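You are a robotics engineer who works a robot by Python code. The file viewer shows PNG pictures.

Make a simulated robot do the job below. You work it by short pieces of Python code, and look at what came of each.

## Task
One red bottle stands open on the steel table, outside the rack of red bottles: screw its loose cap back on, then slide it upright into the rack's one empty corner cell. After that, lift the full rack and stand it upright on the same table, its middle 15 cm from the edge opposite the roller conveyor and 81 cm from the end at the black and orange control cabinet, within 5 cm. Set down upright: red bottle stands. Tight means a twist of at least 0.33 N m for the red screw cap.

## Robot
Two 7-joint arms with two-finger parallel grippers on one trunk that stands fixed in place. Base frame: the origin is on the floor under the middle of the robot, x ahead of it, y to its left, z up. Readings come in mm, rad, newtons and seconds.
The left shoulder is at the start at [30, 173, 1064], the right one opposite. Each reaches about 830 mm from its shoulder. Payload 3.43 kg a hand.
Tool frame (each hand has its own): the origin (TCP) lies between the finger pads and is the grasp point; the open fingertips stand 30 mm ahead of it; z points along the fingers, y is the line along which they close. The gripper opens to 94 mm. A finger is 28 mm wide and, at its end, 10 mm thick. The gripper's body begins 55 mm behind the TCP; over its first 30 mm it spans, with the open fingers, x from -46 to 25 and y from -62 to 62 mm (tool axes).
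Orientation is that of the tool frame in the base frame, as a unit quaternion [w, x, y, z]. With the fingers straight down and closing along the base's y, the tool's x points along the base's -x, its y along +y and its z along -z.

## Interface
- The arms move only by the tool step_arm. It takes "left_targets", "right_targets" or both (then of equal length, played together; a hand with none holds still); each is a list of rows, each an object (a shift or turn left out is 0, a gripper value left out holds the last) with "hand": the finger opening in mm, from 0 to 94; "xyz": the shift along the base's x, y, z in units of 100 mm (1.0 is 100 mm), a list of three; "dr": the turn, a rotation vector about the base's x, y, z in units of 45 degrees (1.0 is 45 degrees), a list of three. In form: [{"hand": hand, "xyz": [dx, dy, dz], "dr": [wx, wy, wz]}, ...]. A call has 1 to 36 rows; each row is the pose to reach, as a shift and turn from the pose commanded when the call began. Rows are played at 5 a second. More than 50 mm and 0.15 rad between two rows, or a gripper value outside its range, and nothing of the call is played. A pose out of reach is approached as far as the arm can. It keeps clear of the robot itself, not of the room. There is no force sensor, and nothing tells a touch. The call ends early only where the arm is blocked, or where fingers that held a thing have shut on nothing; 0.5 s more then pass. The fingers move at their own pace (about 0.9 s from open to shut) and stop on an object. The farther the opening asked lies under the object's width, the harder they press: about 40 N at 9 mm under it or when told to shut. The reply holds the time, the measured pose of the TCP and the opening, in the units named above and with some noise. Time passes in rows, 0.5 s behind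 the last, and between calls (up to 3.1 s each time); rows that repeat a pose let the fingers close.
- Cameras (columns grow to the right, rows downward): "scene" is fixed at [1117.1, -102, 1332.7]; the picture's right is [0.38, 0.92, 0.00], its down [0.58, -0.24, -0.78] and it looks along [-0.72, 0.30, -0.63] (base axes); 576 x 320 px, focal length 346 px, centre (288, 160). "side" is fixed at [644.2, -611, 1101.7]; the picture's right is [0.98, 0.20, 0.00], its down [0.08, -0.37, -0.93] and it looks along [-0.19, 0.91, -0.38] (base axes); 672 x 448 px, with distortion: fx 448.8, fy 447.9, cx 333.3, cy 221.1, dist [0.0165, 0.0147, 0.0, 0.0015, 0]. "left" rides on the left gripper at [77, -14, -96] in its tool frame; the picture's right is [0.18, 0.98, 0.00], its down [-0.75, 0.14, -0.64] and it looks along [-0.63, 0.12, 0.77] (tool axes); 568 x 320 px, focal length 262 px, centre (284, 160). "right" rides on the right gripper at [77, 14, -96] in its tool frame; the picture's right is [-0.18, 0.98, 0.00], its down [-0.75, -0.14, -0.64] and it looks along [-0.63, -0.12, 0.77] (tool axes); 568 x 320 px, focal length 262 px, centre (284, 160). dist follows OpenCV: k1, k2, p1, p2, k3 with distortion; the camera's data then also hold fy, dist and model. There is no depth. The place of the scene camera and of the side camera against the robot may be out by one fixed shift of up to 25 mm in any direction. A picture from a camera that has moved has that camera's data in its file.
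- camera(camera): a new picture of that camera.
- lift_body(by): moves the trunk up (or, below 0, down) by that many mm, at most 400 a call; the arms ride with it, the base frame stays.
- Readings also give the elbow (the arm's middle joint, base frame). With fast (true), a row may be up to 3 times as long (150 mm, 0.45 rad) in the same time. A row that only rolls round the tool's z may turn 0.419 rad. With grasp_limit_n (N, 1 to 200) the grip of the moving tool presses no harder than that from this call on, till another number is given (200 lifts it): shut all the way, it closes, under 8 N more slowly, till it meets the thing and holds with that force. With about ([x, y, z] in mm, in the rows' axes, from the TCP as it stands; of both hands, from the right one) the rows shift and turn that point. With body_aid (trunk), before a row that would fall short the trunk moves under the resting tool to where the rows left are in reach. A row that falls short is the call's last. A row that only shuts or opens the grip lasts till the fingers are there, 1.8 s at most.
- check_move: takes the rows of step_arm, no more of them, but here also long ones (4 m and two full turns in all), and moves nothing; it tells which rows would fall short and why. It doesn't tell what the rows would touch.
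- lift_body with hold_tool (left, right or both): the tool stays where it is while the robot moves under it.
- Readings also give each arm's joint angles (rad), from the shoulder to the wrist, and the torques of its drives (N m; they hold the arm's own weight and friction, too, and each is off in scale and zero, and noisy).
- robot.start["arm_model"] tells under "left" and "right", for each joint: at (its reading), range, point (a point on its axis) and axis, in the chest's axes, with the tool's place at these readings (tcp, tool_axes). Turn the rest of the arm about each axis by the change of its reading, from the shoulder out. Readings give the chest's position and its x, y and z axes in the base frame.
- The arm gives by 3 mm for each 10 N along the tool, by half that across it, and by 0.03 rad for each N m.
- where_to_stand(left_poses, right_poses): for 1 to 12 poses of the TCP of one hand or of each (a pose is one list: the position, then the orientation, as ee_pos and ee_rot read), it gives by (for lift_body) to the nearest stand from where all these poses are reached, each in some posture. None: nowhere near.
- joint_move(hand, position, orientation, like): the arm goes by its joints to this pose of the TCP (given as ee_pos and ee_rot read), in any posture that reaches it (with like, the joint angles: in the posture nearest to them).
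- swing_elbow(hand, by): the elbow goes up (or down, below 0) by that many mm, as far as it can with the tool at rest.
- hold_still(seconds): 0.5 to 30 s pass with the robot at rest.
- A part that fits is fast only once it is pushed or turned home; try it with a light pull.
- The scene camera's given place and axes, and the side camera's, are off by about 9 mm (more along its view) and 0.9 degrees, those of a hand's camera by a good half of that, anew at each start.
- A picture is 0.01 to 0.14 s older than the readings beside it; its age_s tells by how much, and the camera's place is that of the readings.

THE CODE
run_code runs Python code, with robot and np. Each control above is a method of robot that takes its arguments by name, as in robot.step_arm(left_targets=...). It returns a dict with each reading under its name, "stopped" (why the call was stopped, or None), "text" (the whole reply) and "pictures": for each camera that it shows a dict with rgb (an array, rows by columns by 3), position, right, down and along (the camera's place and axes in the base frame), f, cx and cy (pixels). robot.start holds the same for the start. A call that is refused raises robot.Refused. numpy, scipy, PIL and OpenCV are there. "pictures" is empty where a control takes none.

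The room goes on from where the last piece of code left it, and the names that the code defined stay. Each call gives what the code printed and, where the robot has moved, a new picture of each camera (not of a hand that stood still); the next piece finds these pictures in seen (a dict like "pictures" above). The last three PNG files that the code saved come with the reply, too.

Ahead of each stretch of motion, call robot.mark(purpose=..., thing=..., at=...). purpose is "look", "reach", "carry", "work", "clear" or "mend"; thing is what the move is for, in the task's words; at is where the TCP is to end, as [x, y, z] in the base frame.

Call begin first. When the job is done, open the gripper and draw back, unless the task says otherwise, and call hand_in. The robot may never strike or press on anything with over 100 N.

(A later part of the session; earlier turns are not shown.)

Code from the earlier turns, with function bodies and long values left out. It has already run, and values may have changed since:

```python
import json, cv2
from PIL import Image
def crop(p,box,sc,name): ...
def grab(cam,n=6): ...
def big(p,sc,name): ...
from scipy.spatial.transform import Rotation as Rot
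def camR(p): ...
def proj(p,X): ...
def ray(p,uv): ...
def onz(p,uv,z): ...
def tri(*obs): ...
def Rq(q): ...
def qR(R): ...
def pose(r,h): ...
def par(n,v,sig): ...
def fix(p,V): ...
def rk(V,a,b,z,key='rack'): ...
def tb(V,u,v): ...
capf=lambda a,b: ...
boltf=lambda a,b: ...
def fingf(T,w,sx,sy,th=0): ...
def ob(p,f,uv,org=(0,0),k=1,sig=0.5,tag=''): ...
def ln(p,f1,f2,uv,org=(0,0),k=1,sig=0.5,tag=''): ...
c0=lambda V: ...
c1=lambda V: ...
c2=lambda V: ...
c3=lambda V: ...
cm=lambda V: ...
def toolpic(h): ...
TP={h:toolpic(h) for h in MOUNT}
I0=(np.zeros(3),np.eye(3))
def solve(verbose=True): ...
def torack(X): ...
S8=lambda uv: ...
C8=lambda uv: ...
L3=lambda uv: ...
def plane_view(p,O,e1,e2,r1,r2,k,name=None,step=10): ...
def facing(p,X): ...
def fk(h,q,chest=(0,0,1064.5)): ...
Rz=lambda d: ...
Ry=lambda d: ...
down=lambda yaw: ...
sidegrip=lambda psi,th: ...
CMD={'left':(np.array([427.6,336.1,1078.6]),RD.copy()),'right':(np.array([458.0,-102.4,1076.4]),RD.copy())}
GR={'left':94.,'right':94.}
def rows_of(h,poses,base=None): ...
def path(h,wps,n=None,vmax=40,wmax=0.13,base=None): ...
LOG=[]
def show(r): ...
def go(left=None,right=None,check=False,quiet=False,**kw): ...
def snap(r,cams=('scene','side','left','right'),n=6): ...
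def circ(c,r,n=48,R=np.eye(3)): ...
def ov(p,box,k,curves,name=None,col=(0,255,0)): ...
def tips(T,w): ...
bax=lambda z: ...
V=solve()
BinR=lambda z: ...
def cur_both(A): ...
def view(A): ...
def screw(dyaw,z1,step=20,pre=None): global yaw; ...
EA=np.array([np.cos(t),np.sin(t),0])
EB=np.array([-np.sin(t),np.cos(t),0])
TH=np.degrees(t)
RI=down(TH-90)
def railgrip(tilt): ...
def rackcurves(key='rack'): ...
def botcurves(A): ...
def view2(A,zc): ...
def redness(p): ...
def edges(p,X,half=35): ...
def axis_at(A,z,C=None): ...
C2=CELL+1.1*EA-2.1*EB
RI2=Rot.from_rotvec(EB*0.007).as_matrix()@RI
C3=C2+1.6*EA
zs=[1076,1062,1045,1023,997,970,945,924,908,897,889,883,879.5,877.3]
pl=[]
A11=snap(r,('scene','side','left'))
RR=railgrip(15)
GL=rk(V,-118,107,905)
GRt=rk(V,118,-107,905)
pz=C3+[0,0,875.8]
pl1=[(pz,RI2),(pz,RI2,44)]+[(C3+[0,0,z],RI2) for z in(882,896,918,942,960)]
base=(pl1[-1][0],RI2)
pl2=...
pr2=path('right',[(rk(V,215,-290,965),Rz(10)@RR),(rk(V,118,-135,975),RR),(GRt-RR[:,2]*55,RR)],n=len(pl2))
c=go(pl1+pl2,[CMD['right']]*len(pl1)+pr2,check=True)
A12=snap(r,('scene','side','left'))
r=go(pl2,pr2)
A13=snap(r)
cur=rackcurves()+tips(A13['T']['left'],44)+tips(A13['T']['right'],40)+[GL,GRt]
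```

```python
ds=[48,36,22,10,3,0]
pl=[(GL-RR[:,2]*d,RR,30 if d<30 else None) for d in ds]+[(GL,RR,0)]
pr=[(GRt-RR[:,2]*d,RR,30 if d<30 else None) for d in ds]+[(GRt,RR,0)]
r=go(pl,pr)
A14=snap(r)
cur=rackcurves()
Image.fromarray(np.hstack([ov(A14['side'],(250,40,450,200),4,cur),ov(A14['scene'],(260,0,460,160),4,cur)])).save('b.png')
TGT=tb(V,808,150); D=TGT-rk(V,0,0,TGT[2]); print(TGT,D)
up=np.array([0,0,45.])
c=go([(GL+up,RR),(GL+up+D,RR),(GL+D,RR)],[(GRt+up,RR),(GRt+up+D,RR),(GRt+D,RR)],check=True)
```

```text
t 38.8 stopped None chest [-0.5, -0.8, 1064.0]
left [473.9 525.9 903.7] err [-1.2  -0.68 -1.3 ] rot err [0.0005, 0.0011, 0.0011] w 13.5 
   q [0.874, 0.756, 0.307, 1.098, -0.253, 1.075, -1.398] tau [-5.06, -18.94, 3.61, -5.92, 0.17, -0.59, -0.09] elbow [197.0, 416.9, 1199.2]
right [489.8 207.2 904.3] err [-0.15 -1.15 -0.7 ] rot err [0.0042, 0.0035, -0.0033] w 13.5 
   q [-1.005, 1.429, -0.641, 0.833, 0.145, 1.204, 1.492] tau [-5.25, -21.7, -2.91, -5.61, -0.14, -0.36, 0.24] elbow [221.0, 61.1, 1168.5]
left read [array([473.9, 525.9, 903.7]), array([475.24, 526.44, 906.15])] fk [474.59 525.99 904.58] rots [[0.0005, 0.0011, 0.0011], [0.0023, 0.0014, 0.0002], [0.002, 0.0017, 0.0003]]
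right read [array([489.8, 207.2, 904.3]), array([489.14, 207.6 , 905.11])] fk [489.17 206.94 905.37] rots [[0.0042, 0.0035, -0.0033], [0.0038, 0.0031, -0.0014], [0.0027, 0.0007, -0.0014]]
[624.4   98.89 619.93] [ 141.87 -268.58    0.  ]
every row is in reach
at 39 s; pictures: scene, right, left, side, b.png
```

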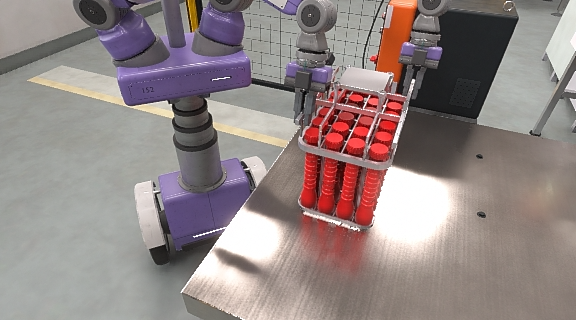

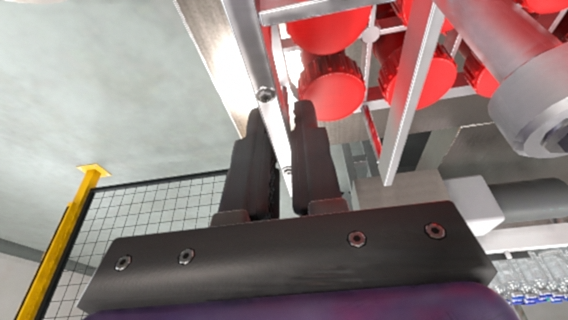

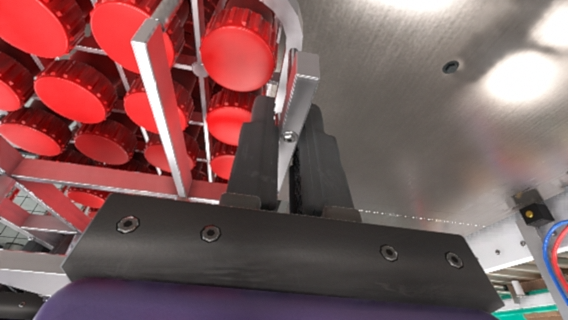

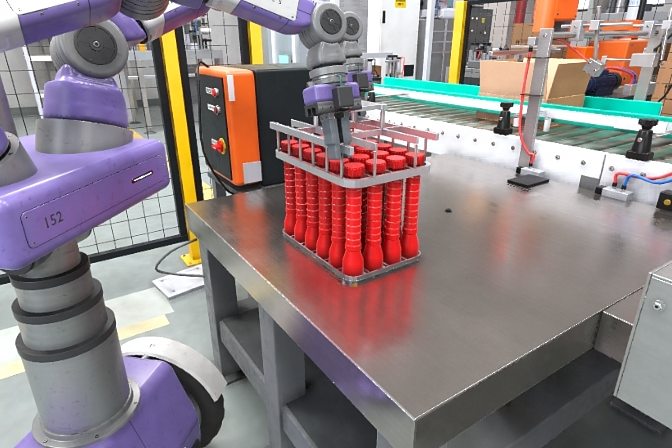

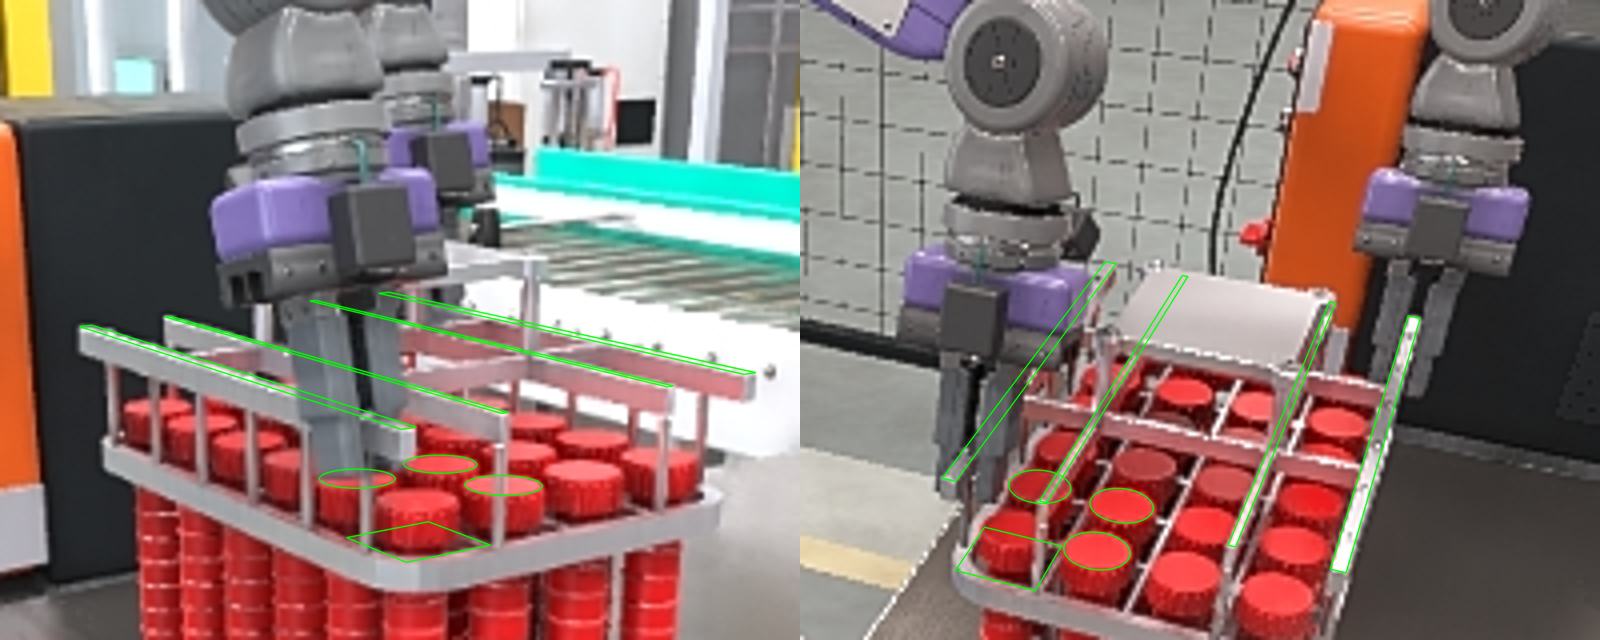

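```python
print(r['text'])
A15=snap(r,('left','right'))
ims=[]
for A in(A14,A15):
    ims.append(np.hstack([ov(A[c],(215,80,355,225),5,tips(A['T'][c],13.5) if A is A14 else []) for c in('left','right')]))
Image.fromarray(np.vstack(ims)).save('a.png')
```

```text
time: 38.8
left_ee_pos: [473.9, 525.9, 903.7]
left_ee_rot: [0.12, 0.38, 0.916, -0.05]
left_width: 13.5
left_joint angles: [0.874, 0.756, 0.307, 1.098, -0.253, 1.075, -1.398]
left_joint torques: [-5.06, -18.94, 3.61, -5.92, 0.17, -0.59, -0.09]
left_elbow: [197.0, 416.9, 1199.2]
right_ee_pos: [489.8, 207.2, 904.3]
right_ee_rot: [0.118, 0.382, 0.915, -0.049]
right_width: 13.5
right_joint angles: [-1.005, 1.429, -0.641, 0.833, 0.145, 1.204, 1.492]
right_joint torques: [-5.25, -21.7, -2.91, -5.61, -0.14, -0.36, 0.24]
right_elbow: [221.0, 61.1, 1168.5]
left joints allow a turn about the tool's z of: [1.745, -4.887]
right joints allow a turn about the tool's z of: [1.745, -4.887]
trunk travel left (down, up): [-181.0, 229.0]
chest position: [-0.5, -0.8, 1064.0]
chest axes: [[1.0, 0.0, 0.0003], [0.0, 1.0, 0.0003], [-0.0003, -0.0003, 1.0]]
left read [array([473.9, 525.9, 903.7]), array([475.24, 526.44, 906.15])] fk [474.59 525.99 904.58] rots [[0.0005, 0.0011, 0.0011], [0.0023, 0.0014, 0.0002], [0.002, 0.0017, 0.0003]]
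right read [array([489.8, 207.2, 904.3]), array([489.14, 207.6 , 905.11])] fk [489.17 206.94 905.37] rots [[0.0042, 0.0035, -0.0033], [0.0038, 0.0031, -0.0014], [0.0027, 0.0007, -0.0014]]
at 39 s; pictures: a.png
```

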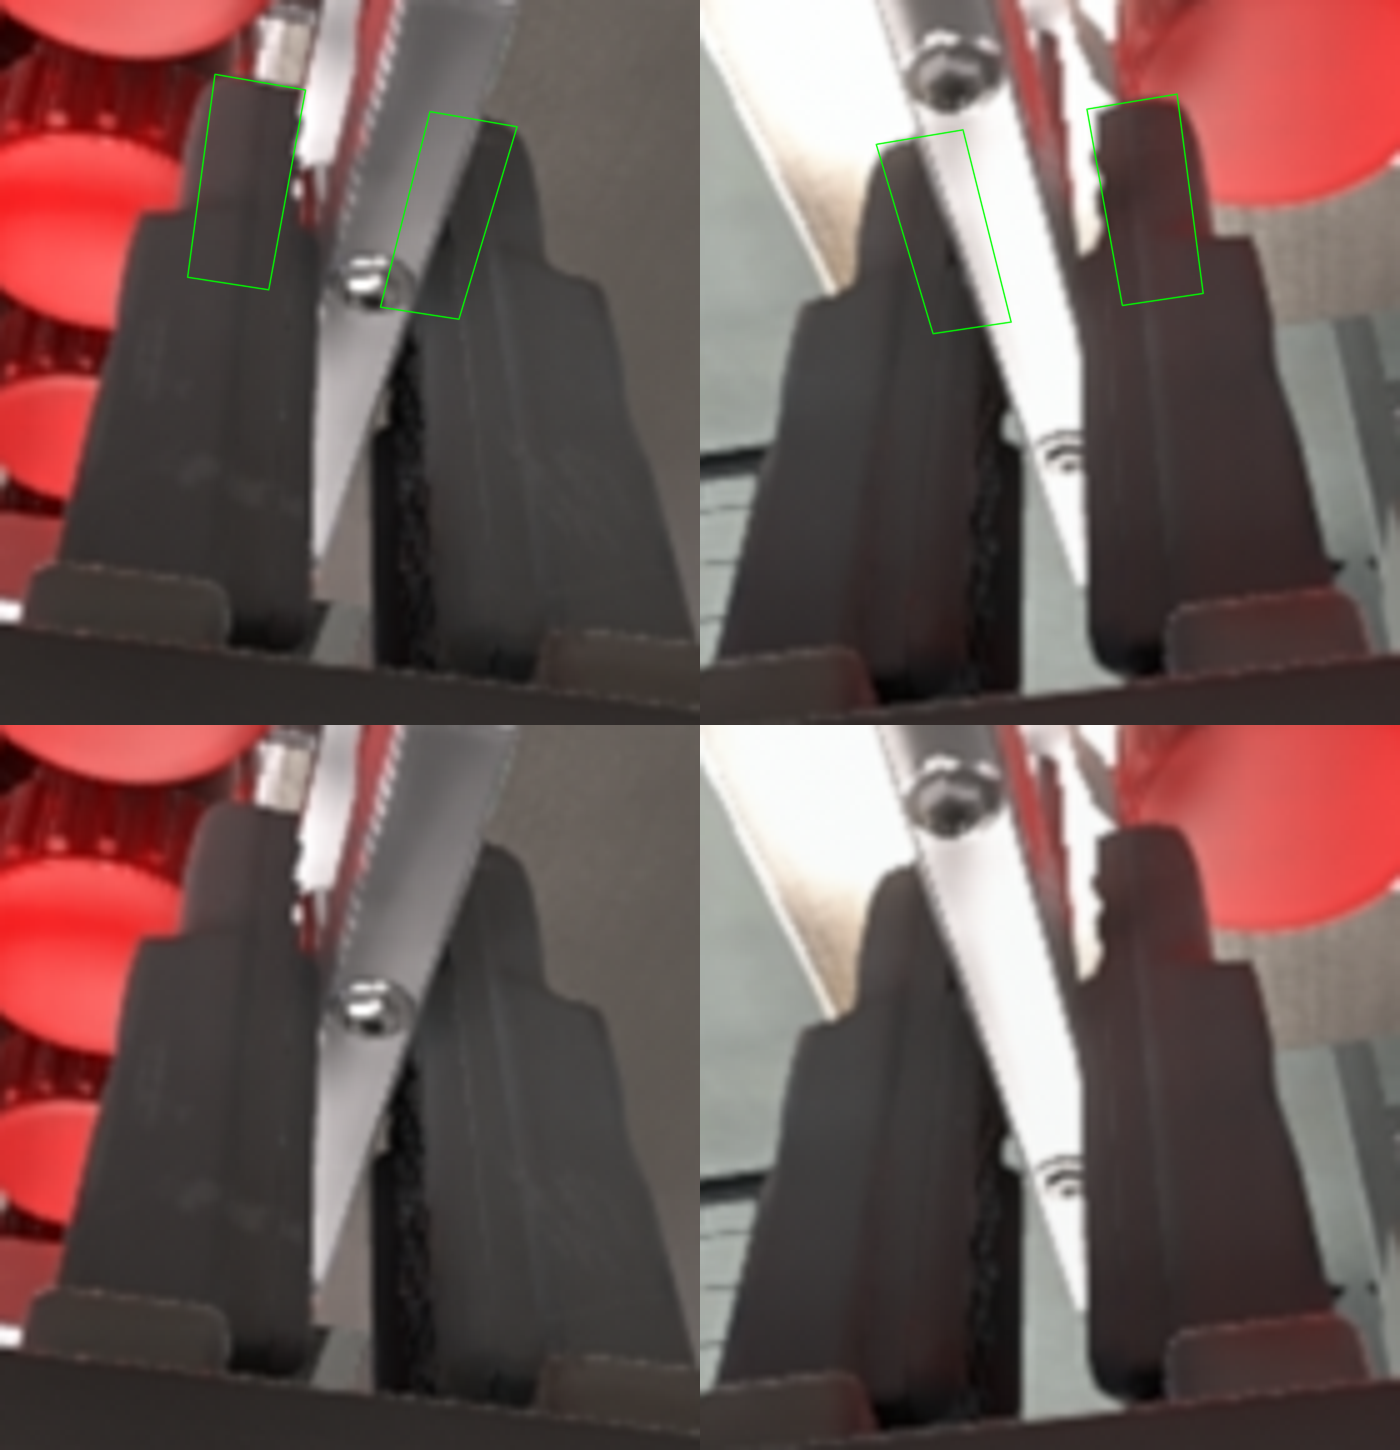

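```python
robot.mark(purpose='carry',thing='full rack to its place, 15 cm from the front edge and 81 cm from the cabinet end',at=(GRt+D).tolist())
zs=[2,5,9,14,20,26,30]
r=go([(GL+[0,0,z],RR) for z in zs],[(GRt+[0,0,z],RR) for z in zs])
A16=snap(r)
Image.fromarray(np.vstack([np.hstack([ov(A[c],(215,40,355,185),5,[]) for c in('left','right')]) for A in(A14,A16)])).save('a.png')
Image.fromarray(np.hstack([ov(A['side'],(260,80,450,310),4,[]) for A in(A14,A16)])).save('b.png')
```

```text
t 40.7 stopped None chest [-0.2, -0.5, 1064.1]
left [476.3 527.4 935.6] err [1.2  0.82 0.6 ] rot err [0.0033, 0.002, -0.0006] w 14.4 
   q [0.86, 0.714, 0.312, 1.075, -0.244, 1.138, -1.391] tau [-5.16, -17.51, 3.24, -4.98, 0.08, -0.03, 0.01] elbow [192.2, 410.5, 1208.3]
right [490.8 208.8 935.4] err [0.85 0.45 0.4 ] rot err [-0.0011, -0.0028, 0.0005] w 14.1 
   q [-1.009, 1.396, -0.646, 0.794, 0.133, 1.272, 1.487] tau [-4.76, -20.75, -2.65, -4.86, -0.23, 0.03, 0.2] elbow [218.0, 60.3, 1178.0]
left read [array([476.3, 527.4, 935.6]), array([475.57, 525.24, 936.98])] fk [475.62 525.8  936.04] rots [[0.0033, 0.002, -0.0006], [0.0035, 0.0013, -0.001], [0.0022, -0.0, -0.0012]]
right read [array([490.8, 208.8, 935.4]), array([489.52, 207.5 , 934.48])] fk [489.68 208.29 935.98] rots [[-0.0011, -0.0028, 0.0005], [-0.002, -0.002, -0.0026], [-0.0002, -0.0028, -0.0]]
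at 41 s; pictures: scene, right, left, side, a.png, b.png
```

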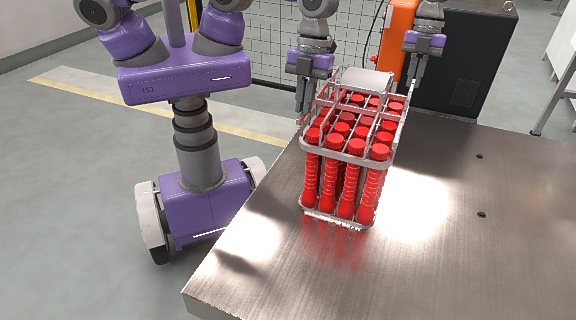

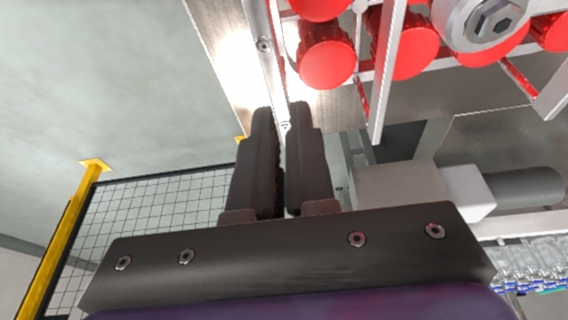

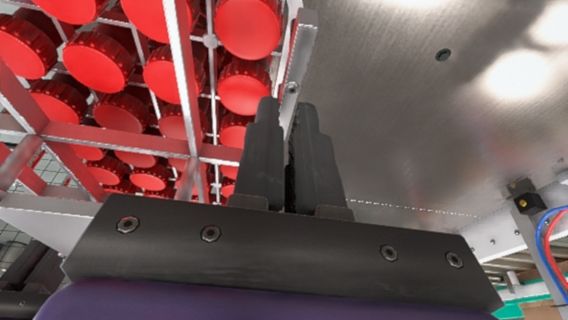

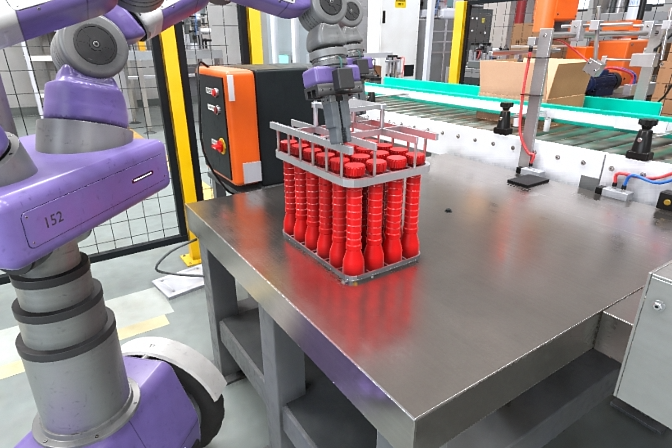

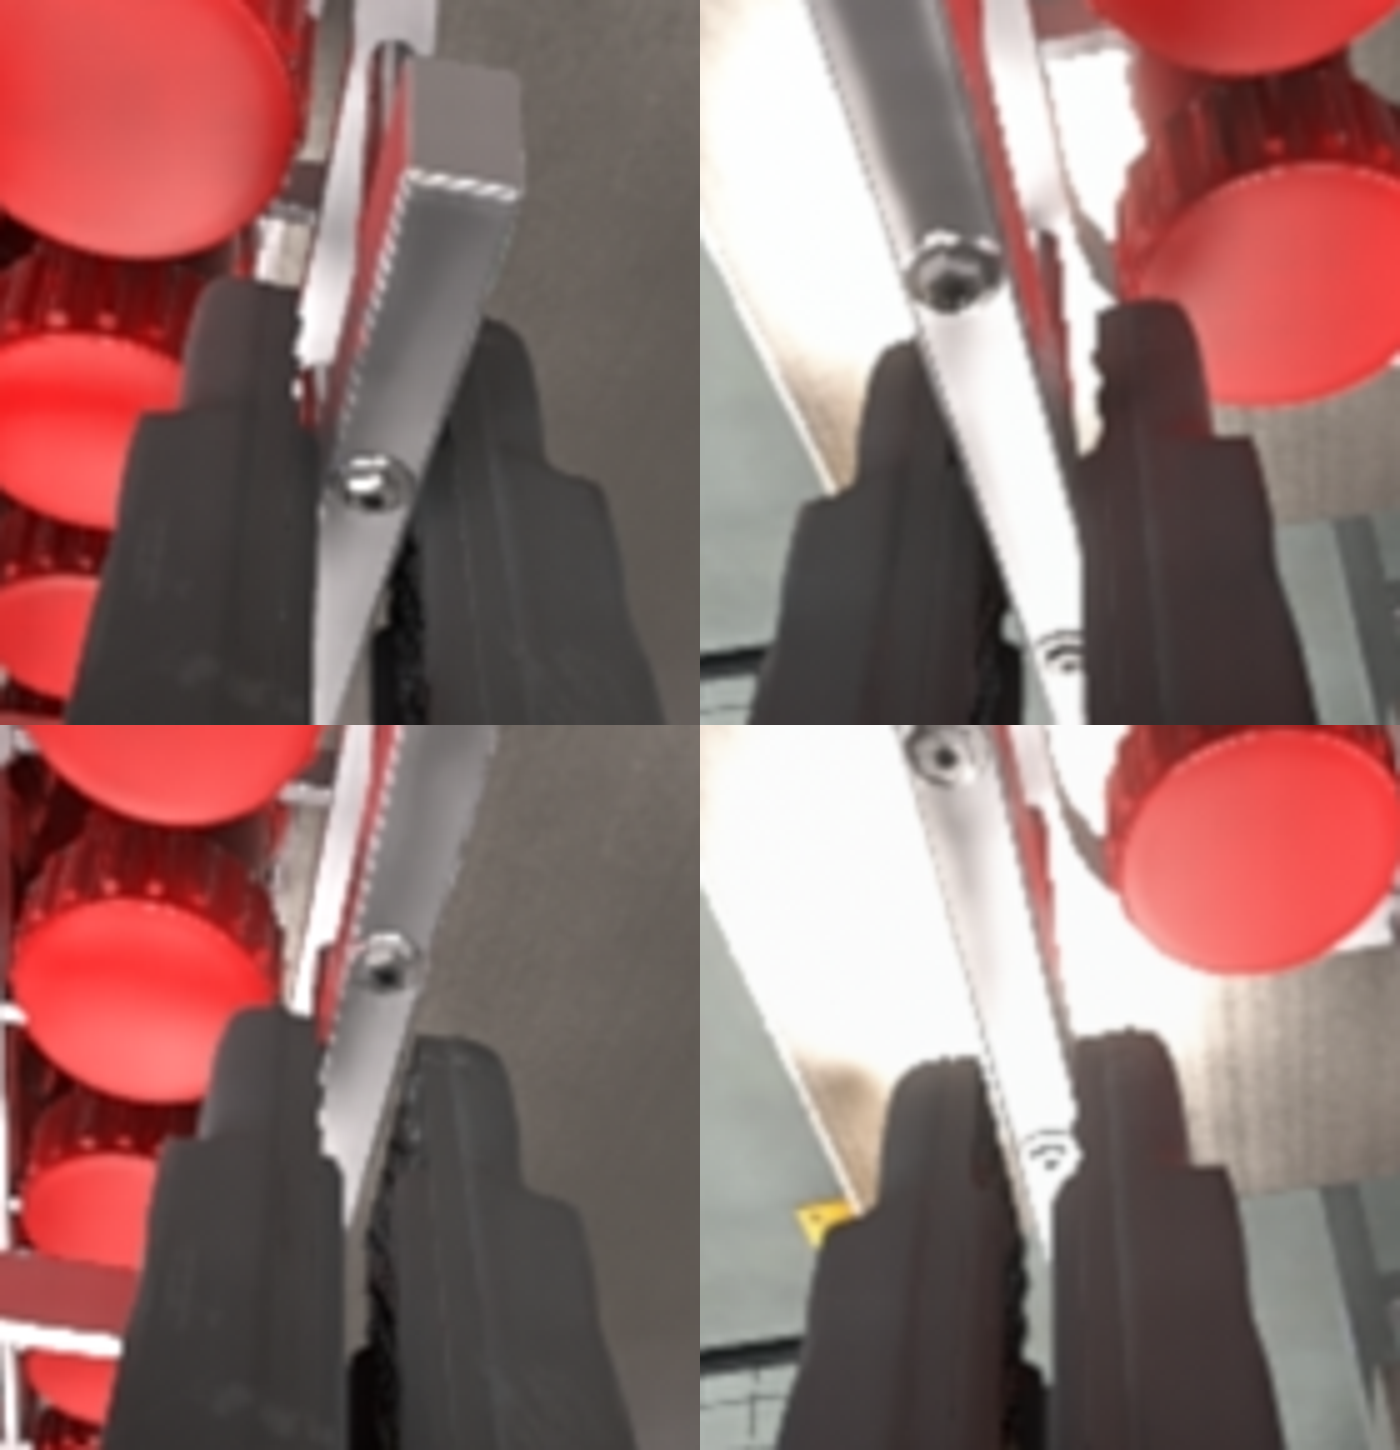

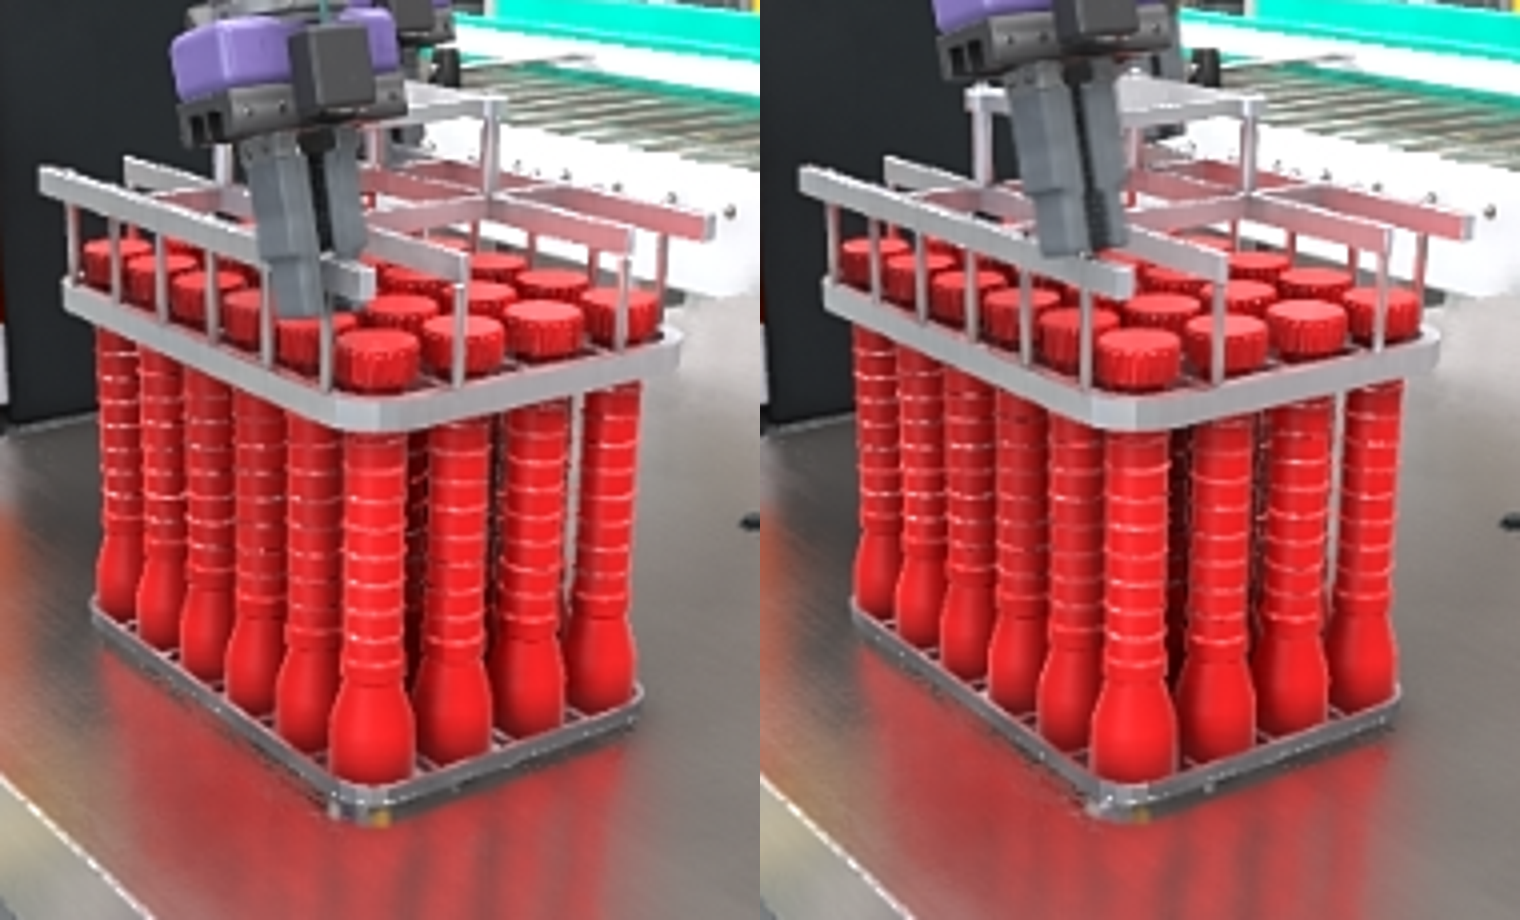

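```python
print(r['text']); print(r['pictures'].keys()); print(GR)
print(LOG[-2]['pictures'].keys())
ims=[]
for src in(r['pictures'],A16,seen):
    if 'left' in src and 'right' in src:
        row=[]
        for c in('left','right'):
            p=dict(TP[c]); p['rgb']=src[c]['rgb']; row.append(ov(p,(200,80,370,225),4,tips(I0,8)))
        ims.append(np.hstack(row))
Image.fromarray(np.vstack(ims)).save('a.png')
```

```text
time: 40.7
left_ee_pos: [476.3, 527.4, 935.6]
left_ee_rot: [0.119, 0.381, 0.916, -0.049]
left_width: 14.4
left_joint angles: [0.86, 0.714, 0.312, 1.075, -0.244, 1.138, -1.391]
left_joint torques: [-5.16, -17.51, 3.24, -4.98, 0.08, -0.03, 0.01]
left_elbow: [192.2, 410.5, 1208.3]
right_ee_pos: [490.8, 208.8, 935.4]
right_ee_rot: [0.122, 0.38, 0.915, -0.05]
right_width: 14.1
right_joint angles: [-1.009, 1.396, -0.646, 0.794, 0.133, 1.272, 1.487]
right_joint torques: [-4.76, -20.75, -2.65, -4.86, -0.23, 0.03, 0.2]
right_elbow: [218.0, 60.3, 1178.0]
left joints allow a turn about the tool's z of: [1.745, -4.887]
right joints allow a turn about the tool's z of: [1.745, -4.887]
trunk travel left (down, up): [-181.0, 229.0]
chest position: [-0.2, -0.5, 1064.1]
chest axes: [[1.0, 0.0, -0.0001], [0.0, 1.0, 0.0], [0.0001, 0.0, 1.0]]
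dict_keys([])
{'left': 0, 'right': 0}
dict_keys([])
at 41 s; pictures: a.png
```

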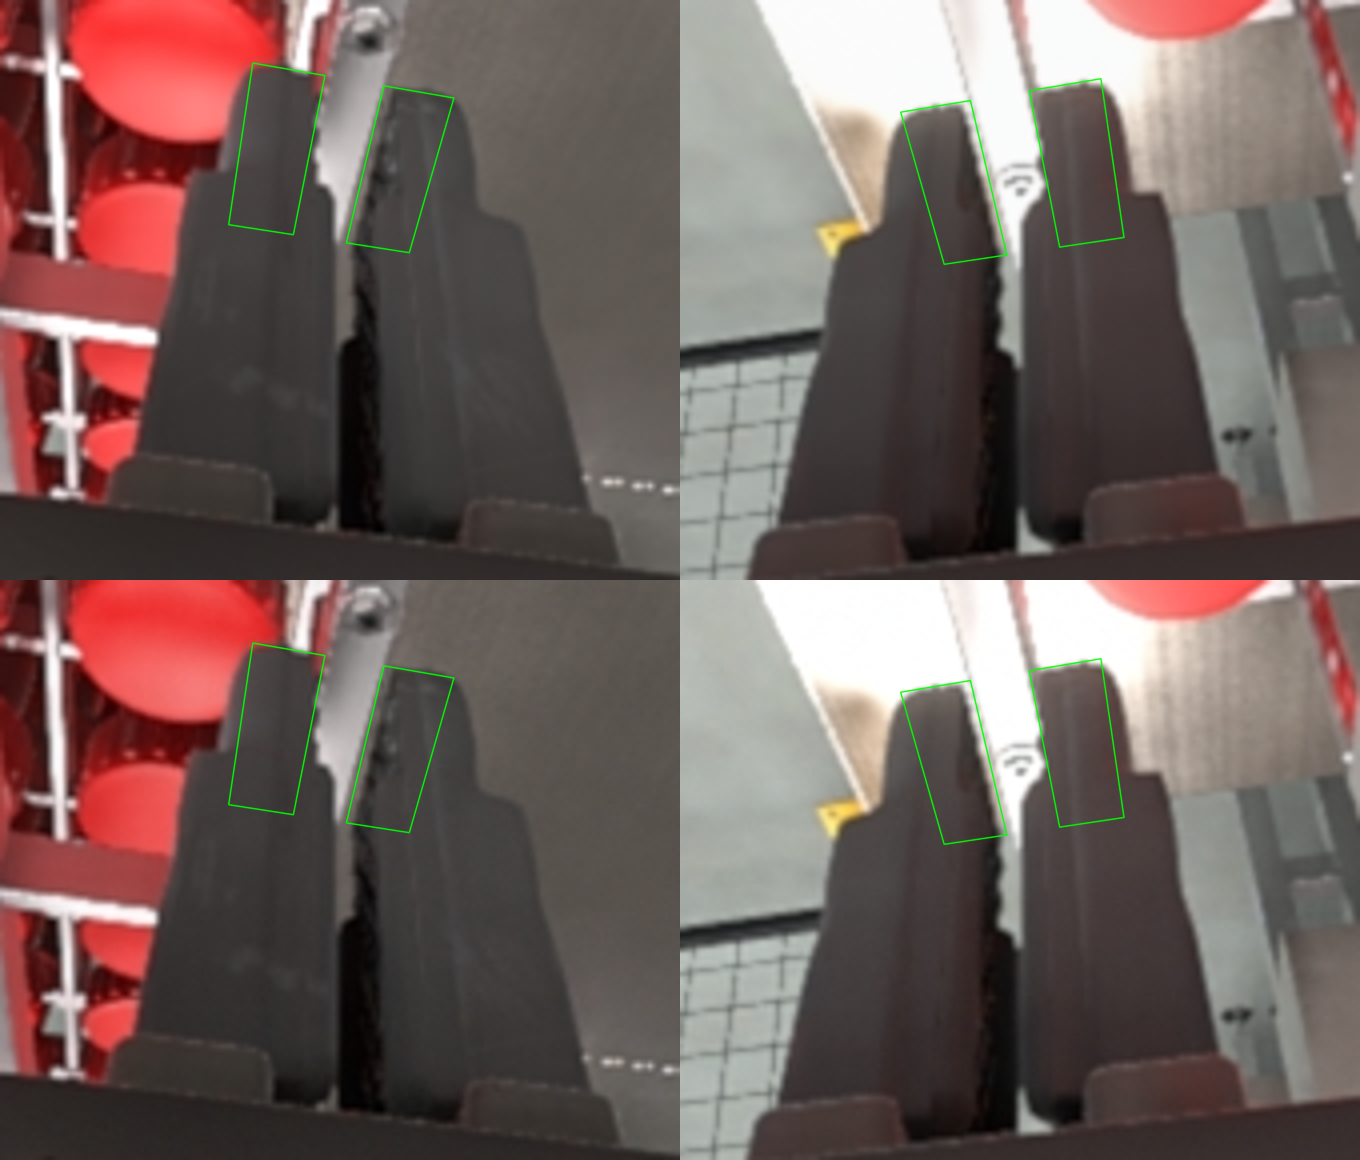

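```python
print([ (c,A16[c]['age_s']) for c in('left','right','side')])
r=robot.hold_still(seconds=0.5); show(r)
A17=snap(r)
ims=[]
for src,w in((A14,13.5),(A17,r['left_width'])):
    row=[]
    for c in('left','right'):
        p=dict(TP[c]); p['rgb']=src[c]['rgb']; row.append(ov(p,(200,80,370,225),4,tips(I0,w)))
    ims.append(np.hstack(row))
Image.fromarray(np.vstack(ims)).save('a.png')
Image.fromarray(np.hstack([ov(A['side'],(305,95,375,175),8,[]) for A in(A14,A16,A17)])).save('b.png')
```

```text
[('left', 0.054), ('right', 0.024), ('side', 0.063)]
t 41.7 stopped None chest [-0.4, -0.6, 1064.1]
left [476.5 527.6 935.4] err [1.4  1.02 0.4 ] rot err [0.0044, -0.0006, -0.0003] w 8.8 
   q [0.86, 0.714, 0.312, 1.075, -0.244, 1.138, -1.391] tau [-5.13, -17.56, 3.29, -4.05, 0.22, 0.43, -0.04] elbow [192.2, 410.5, 1208.3]
right [489.4 208.1 935. ] err [-0.55 -0.25  0.  ] rot err [-0.003, -0.0021, 0.0003] w 8.8 
   q [-1.009, 1.396, -0.646, 0.796, 0.133, 1.272, 1.487] tau [-4.82, -21.15, -2.86, -4.95, -0.2, -0.28, 0.13] elbow [219.7, 61.5, 1181.5]
left read [array([476.5, 527.6, 935.4]), array([475.59, 525.26, 936.98])] fk [475.42 525.7  936.04] rots [[0.0044, -0.0006, -0.0003], [0.0039, 0.0011, -0.001], [0.0022, -0.0, -0.0012]]
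right read [array([489.4, 208.1, 935. ]), array([489.52, 207.5 , 934.48])] fk [489.26 207.68 935.42] rots [[-0.003, -0.0021, 0.0003], [-0.002, -0.002, -0.0026], [-0.0014, -0.0014, -0.0008]]
at 42 s; pictures: scene, side, a.png, b.png
```

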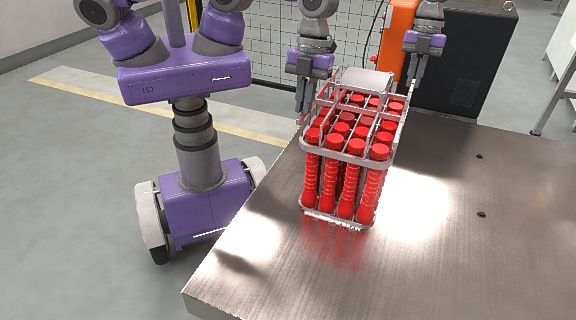

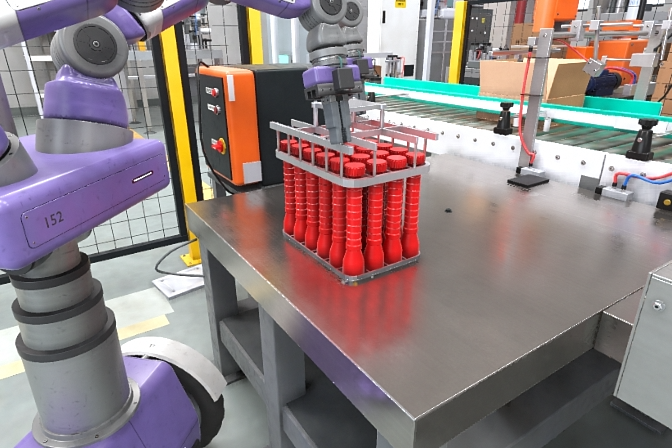

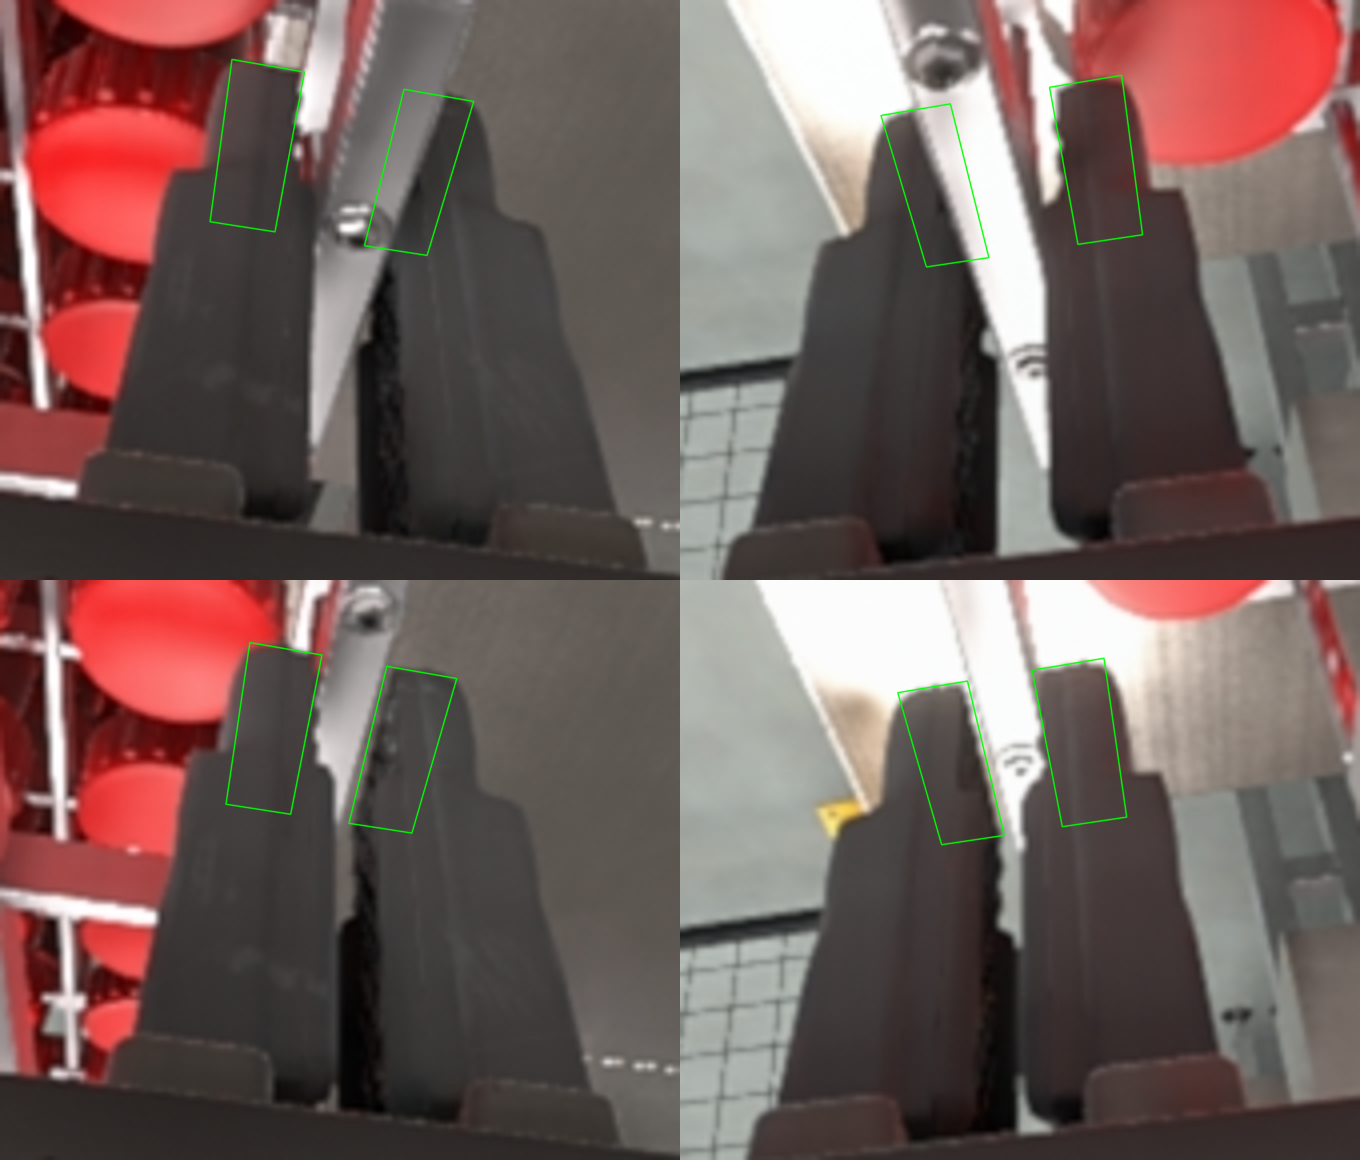

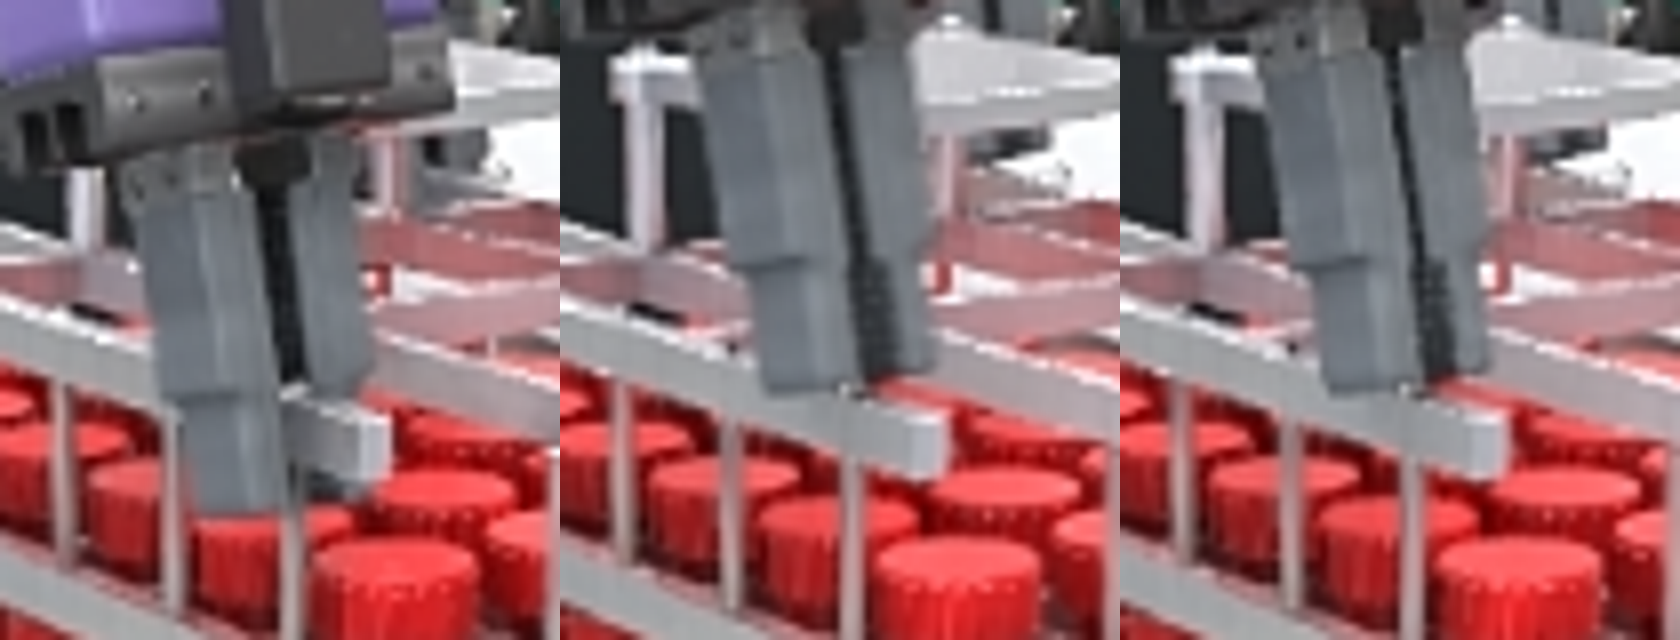

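```python
def shift(a,b,box):
    x0,y0,x1,y1=box; f=lambda p:cv2.GaussianBlur(p['rgb'][...,1].astype(np.float32),(0,0),.8)
    Wm=np.array([[1,0,x0],[0,1,y0]],np.float32)
    cc,Wm=cv2.findTransformECC(f(a)[y0:y1,x0:x1],f(b),Wm,cv2.MOTION_TRANSLATION,(3,100,1e-6),None,1)
    return np.round([Wm[0,2]-x0,Wm[1,2]-y0,cc],2).tolist()
for n,c,box in(('cabinet','side',(200,80,250,160)),('rack near foot','side',(335,268,375,287)),('rack left','side',(280,170,310,240)),('rack right','side',(395,150,432,250)),('bottle cap','side',(344,160,366,178)),('bottle bulb','side',(342,235,364,270)),
   ('rack frame','scene',(330,140,392,170)),('rack foot','scene',(325,190,378,226)),('bottle cap','scene',(303,125,320,143)),('bottle bulb','scene',(301,180,317,207))):
    print(n,c,shift(A13[c],A14[c],box),shift(A14[c],A16[c],box),shift(A16[c],A17[c],box))
d=lambda a,b:np.clip(128+3*(a['rgb'].astype(int)-b['rgb'].astype(int)),0,255).astype(np.uint8)
crop(np.hstack([d(A14['side'],A13['side'])[90:310,260:450],d(A17['side'],A14['side'])[90:310,260:450]]),(0,0,380,220),4,'a.png')
def wrench(h,r,r0):
    t,R,pts,axs=fk(h,r[h+'_joint angles']); J=np.array([np.concatenate([np.cross(a,t-p)/1000,a]) for p,a in zip(pts,axs)])
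    dt=np.array(r[h+'_joint torques'])-np.array(r0[h+'_joint torques']); w=np.array([1,1,1.5,2,5,5,8.])
    return -np.linalg.lstsq(J[:,:3]*w[:,None],dt*w,rcond=None)[0]
for A in(A14,A16,A17): print([wrench(h,A['r'],A13['r']) for h in('left','right')])
```

```text
cabinet side [0.02, 0.02, 0.99] [0.0, -0.02, 1.0] [-0.0, -0.0, 1.0]
rack near foot side [0.04, -0.1, 0.99] [-0.13, -0.2, 0.94] [0.01, -0.04, 0.99]
rack left side [0.04, -0.05, 0.99] [-0.32, -0.38, 0.97] [-0.01, 0.02, 1.0]
rack right side [0.05, 0.02, 1.0] [0.28, -0.34, 0.99] [-0.02, 0.0, 1.0]
bottle cap side [0.07, -0.0, 0.98] [0.48, -0.26, 0.97] [0.1, 0.0, 1.0]
bottle bulb side [0.02, -0.07, 0.99] [0.58, -0.29, 0.98] [0.02, 0.06, 1.0]
rack frame scene [0.12, 0.1, 0.99] [0.51, -0.29, 0.98] [0.03, -0.03, 1.0]
rack foot scene [0.02, 0.02, 0.99] [1.16, -0.37, 0.98] [0.03, -0.02, 1.0]
bottle cap scene [-0.07, 0.1, 0.98] [0.67, -0.41, 0.98] [0.07, 0.04, 1.0]
bottle bulb scene [0.11, -0.06, 1.0] [0.54, 0.07, 0.98] [0.01, 0.03, 1.0]
[array([-1.64, -1.58, -1.49]), array([-1.3 , -1.72, -0.05])]
[array([ 0.36, -0.05, -0.11]), array([-0.19, -0.19,  0.94])]
[array([ 2.01,  1.82, -0.18]), array([-1.33, -0.99,  1.15])]
at 42 s; pictures: a.png
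```

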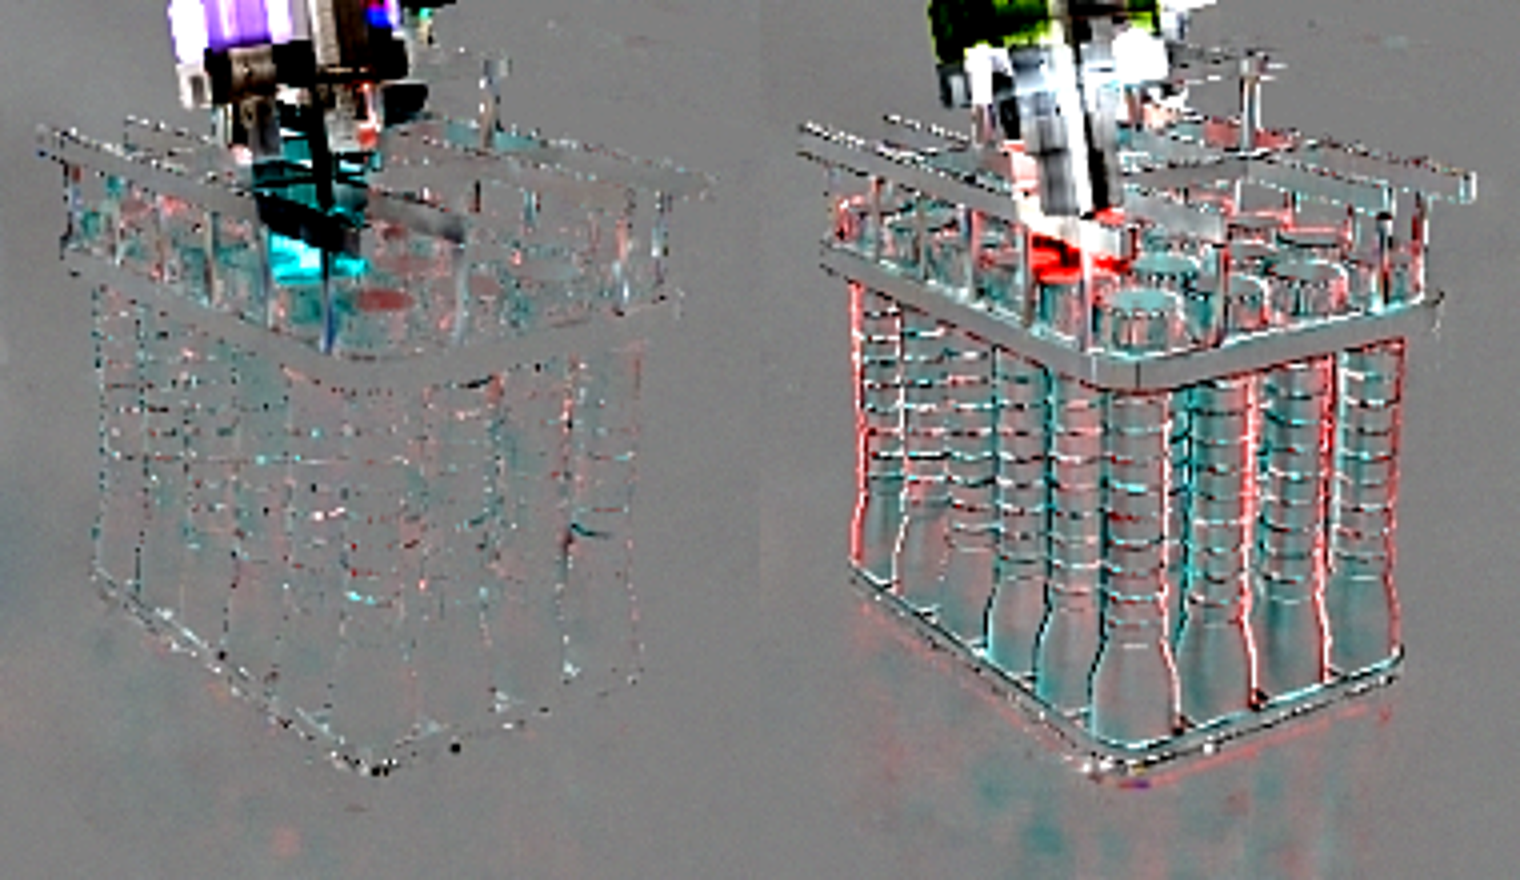

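```python
GL2=GL+[0,0,9.8]+0.5*EB; GR2=GRt+[0,0,9.8]-0.4*EB
robot.mark(purpose='mend',thing='full rack: grip its rails anew after the slip',at=GR2.tolist())
mk=lambda h,G:[(CMD[h][0],RR,24)]+[(G+[0,0,z],RR) for z in(15,7,2,0)]+[(G,RR,0)]
r=go(mk('left',GL2),mk('right',GR2))
A18=snap(r)
Image.fromarray(np.hstack([ov(A18[c],(215,40,355,215),5,[]) for c in('left','right')])).save('a.png')
Image.fromarray(np.hstack([ov(A18['side'],(305,95,375,175),8,[]),ov(A18['scene'],(380,40,450,120),8,[])])).save('b.png')
print([wrench(h,r,A13['r']) for h in('left','right')])
```

```text
t 44.5 stopped None chest [-0.3, -0.5, 1064.1]
left [475.4 526.7 914.2] err [-0.05 -0.23 -0.6 ] rot err [0.0033, 0.002, -0.0006] w 8.8 
   q [0.867, 0.74, 0.307, 1.093, -0.25, 1.093, -1.396] tau [-5.1, -17.86, 3.6, -4.71, 0.22, 0.15, -0.06] elbow [195.0, 415.2, 1208.3]
right [490.8 208.3 914.2] err [ 1.14  0.23 -0.6 ] rot err [-0.0021, -0.0, 0.001] w 8.8 
   q [-1.007, 1.419, -0.641, 0.82, 0.136, 1.227, 1.492] tau [-4.6, -21.55, -3.06, -4.88, -0.24, -0.03, 0.17] elbow [222.1, 63.4, 1171.1]
left read [array([475.4, 526.7, 914.2]), array([474.86, 526.4 , 915.18])] fk [475.73 525.77 915.61] rots [[0.0033, 0.002, -0.0006], [0.0057, -0.0002, 0.0003], [0.0046, -0.0003, -0.0018]]
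right read [array([490.8, 208.3, 914.2]), array([489.94, 207.7 , 914.31])] fk [489.31 207.7  915.19] rots [[-0.0021, -0.0, 0.001], [-0.0011, -0.002, 0.0013], [-0.002, -0.0018, 0.0006]]
[array([ 0.9 ,  0.92, -0.86]), array([-0.51, -0.08,  0.33])]
at 44 s; pictures: scene, right, left, side, a.png, b.png
```

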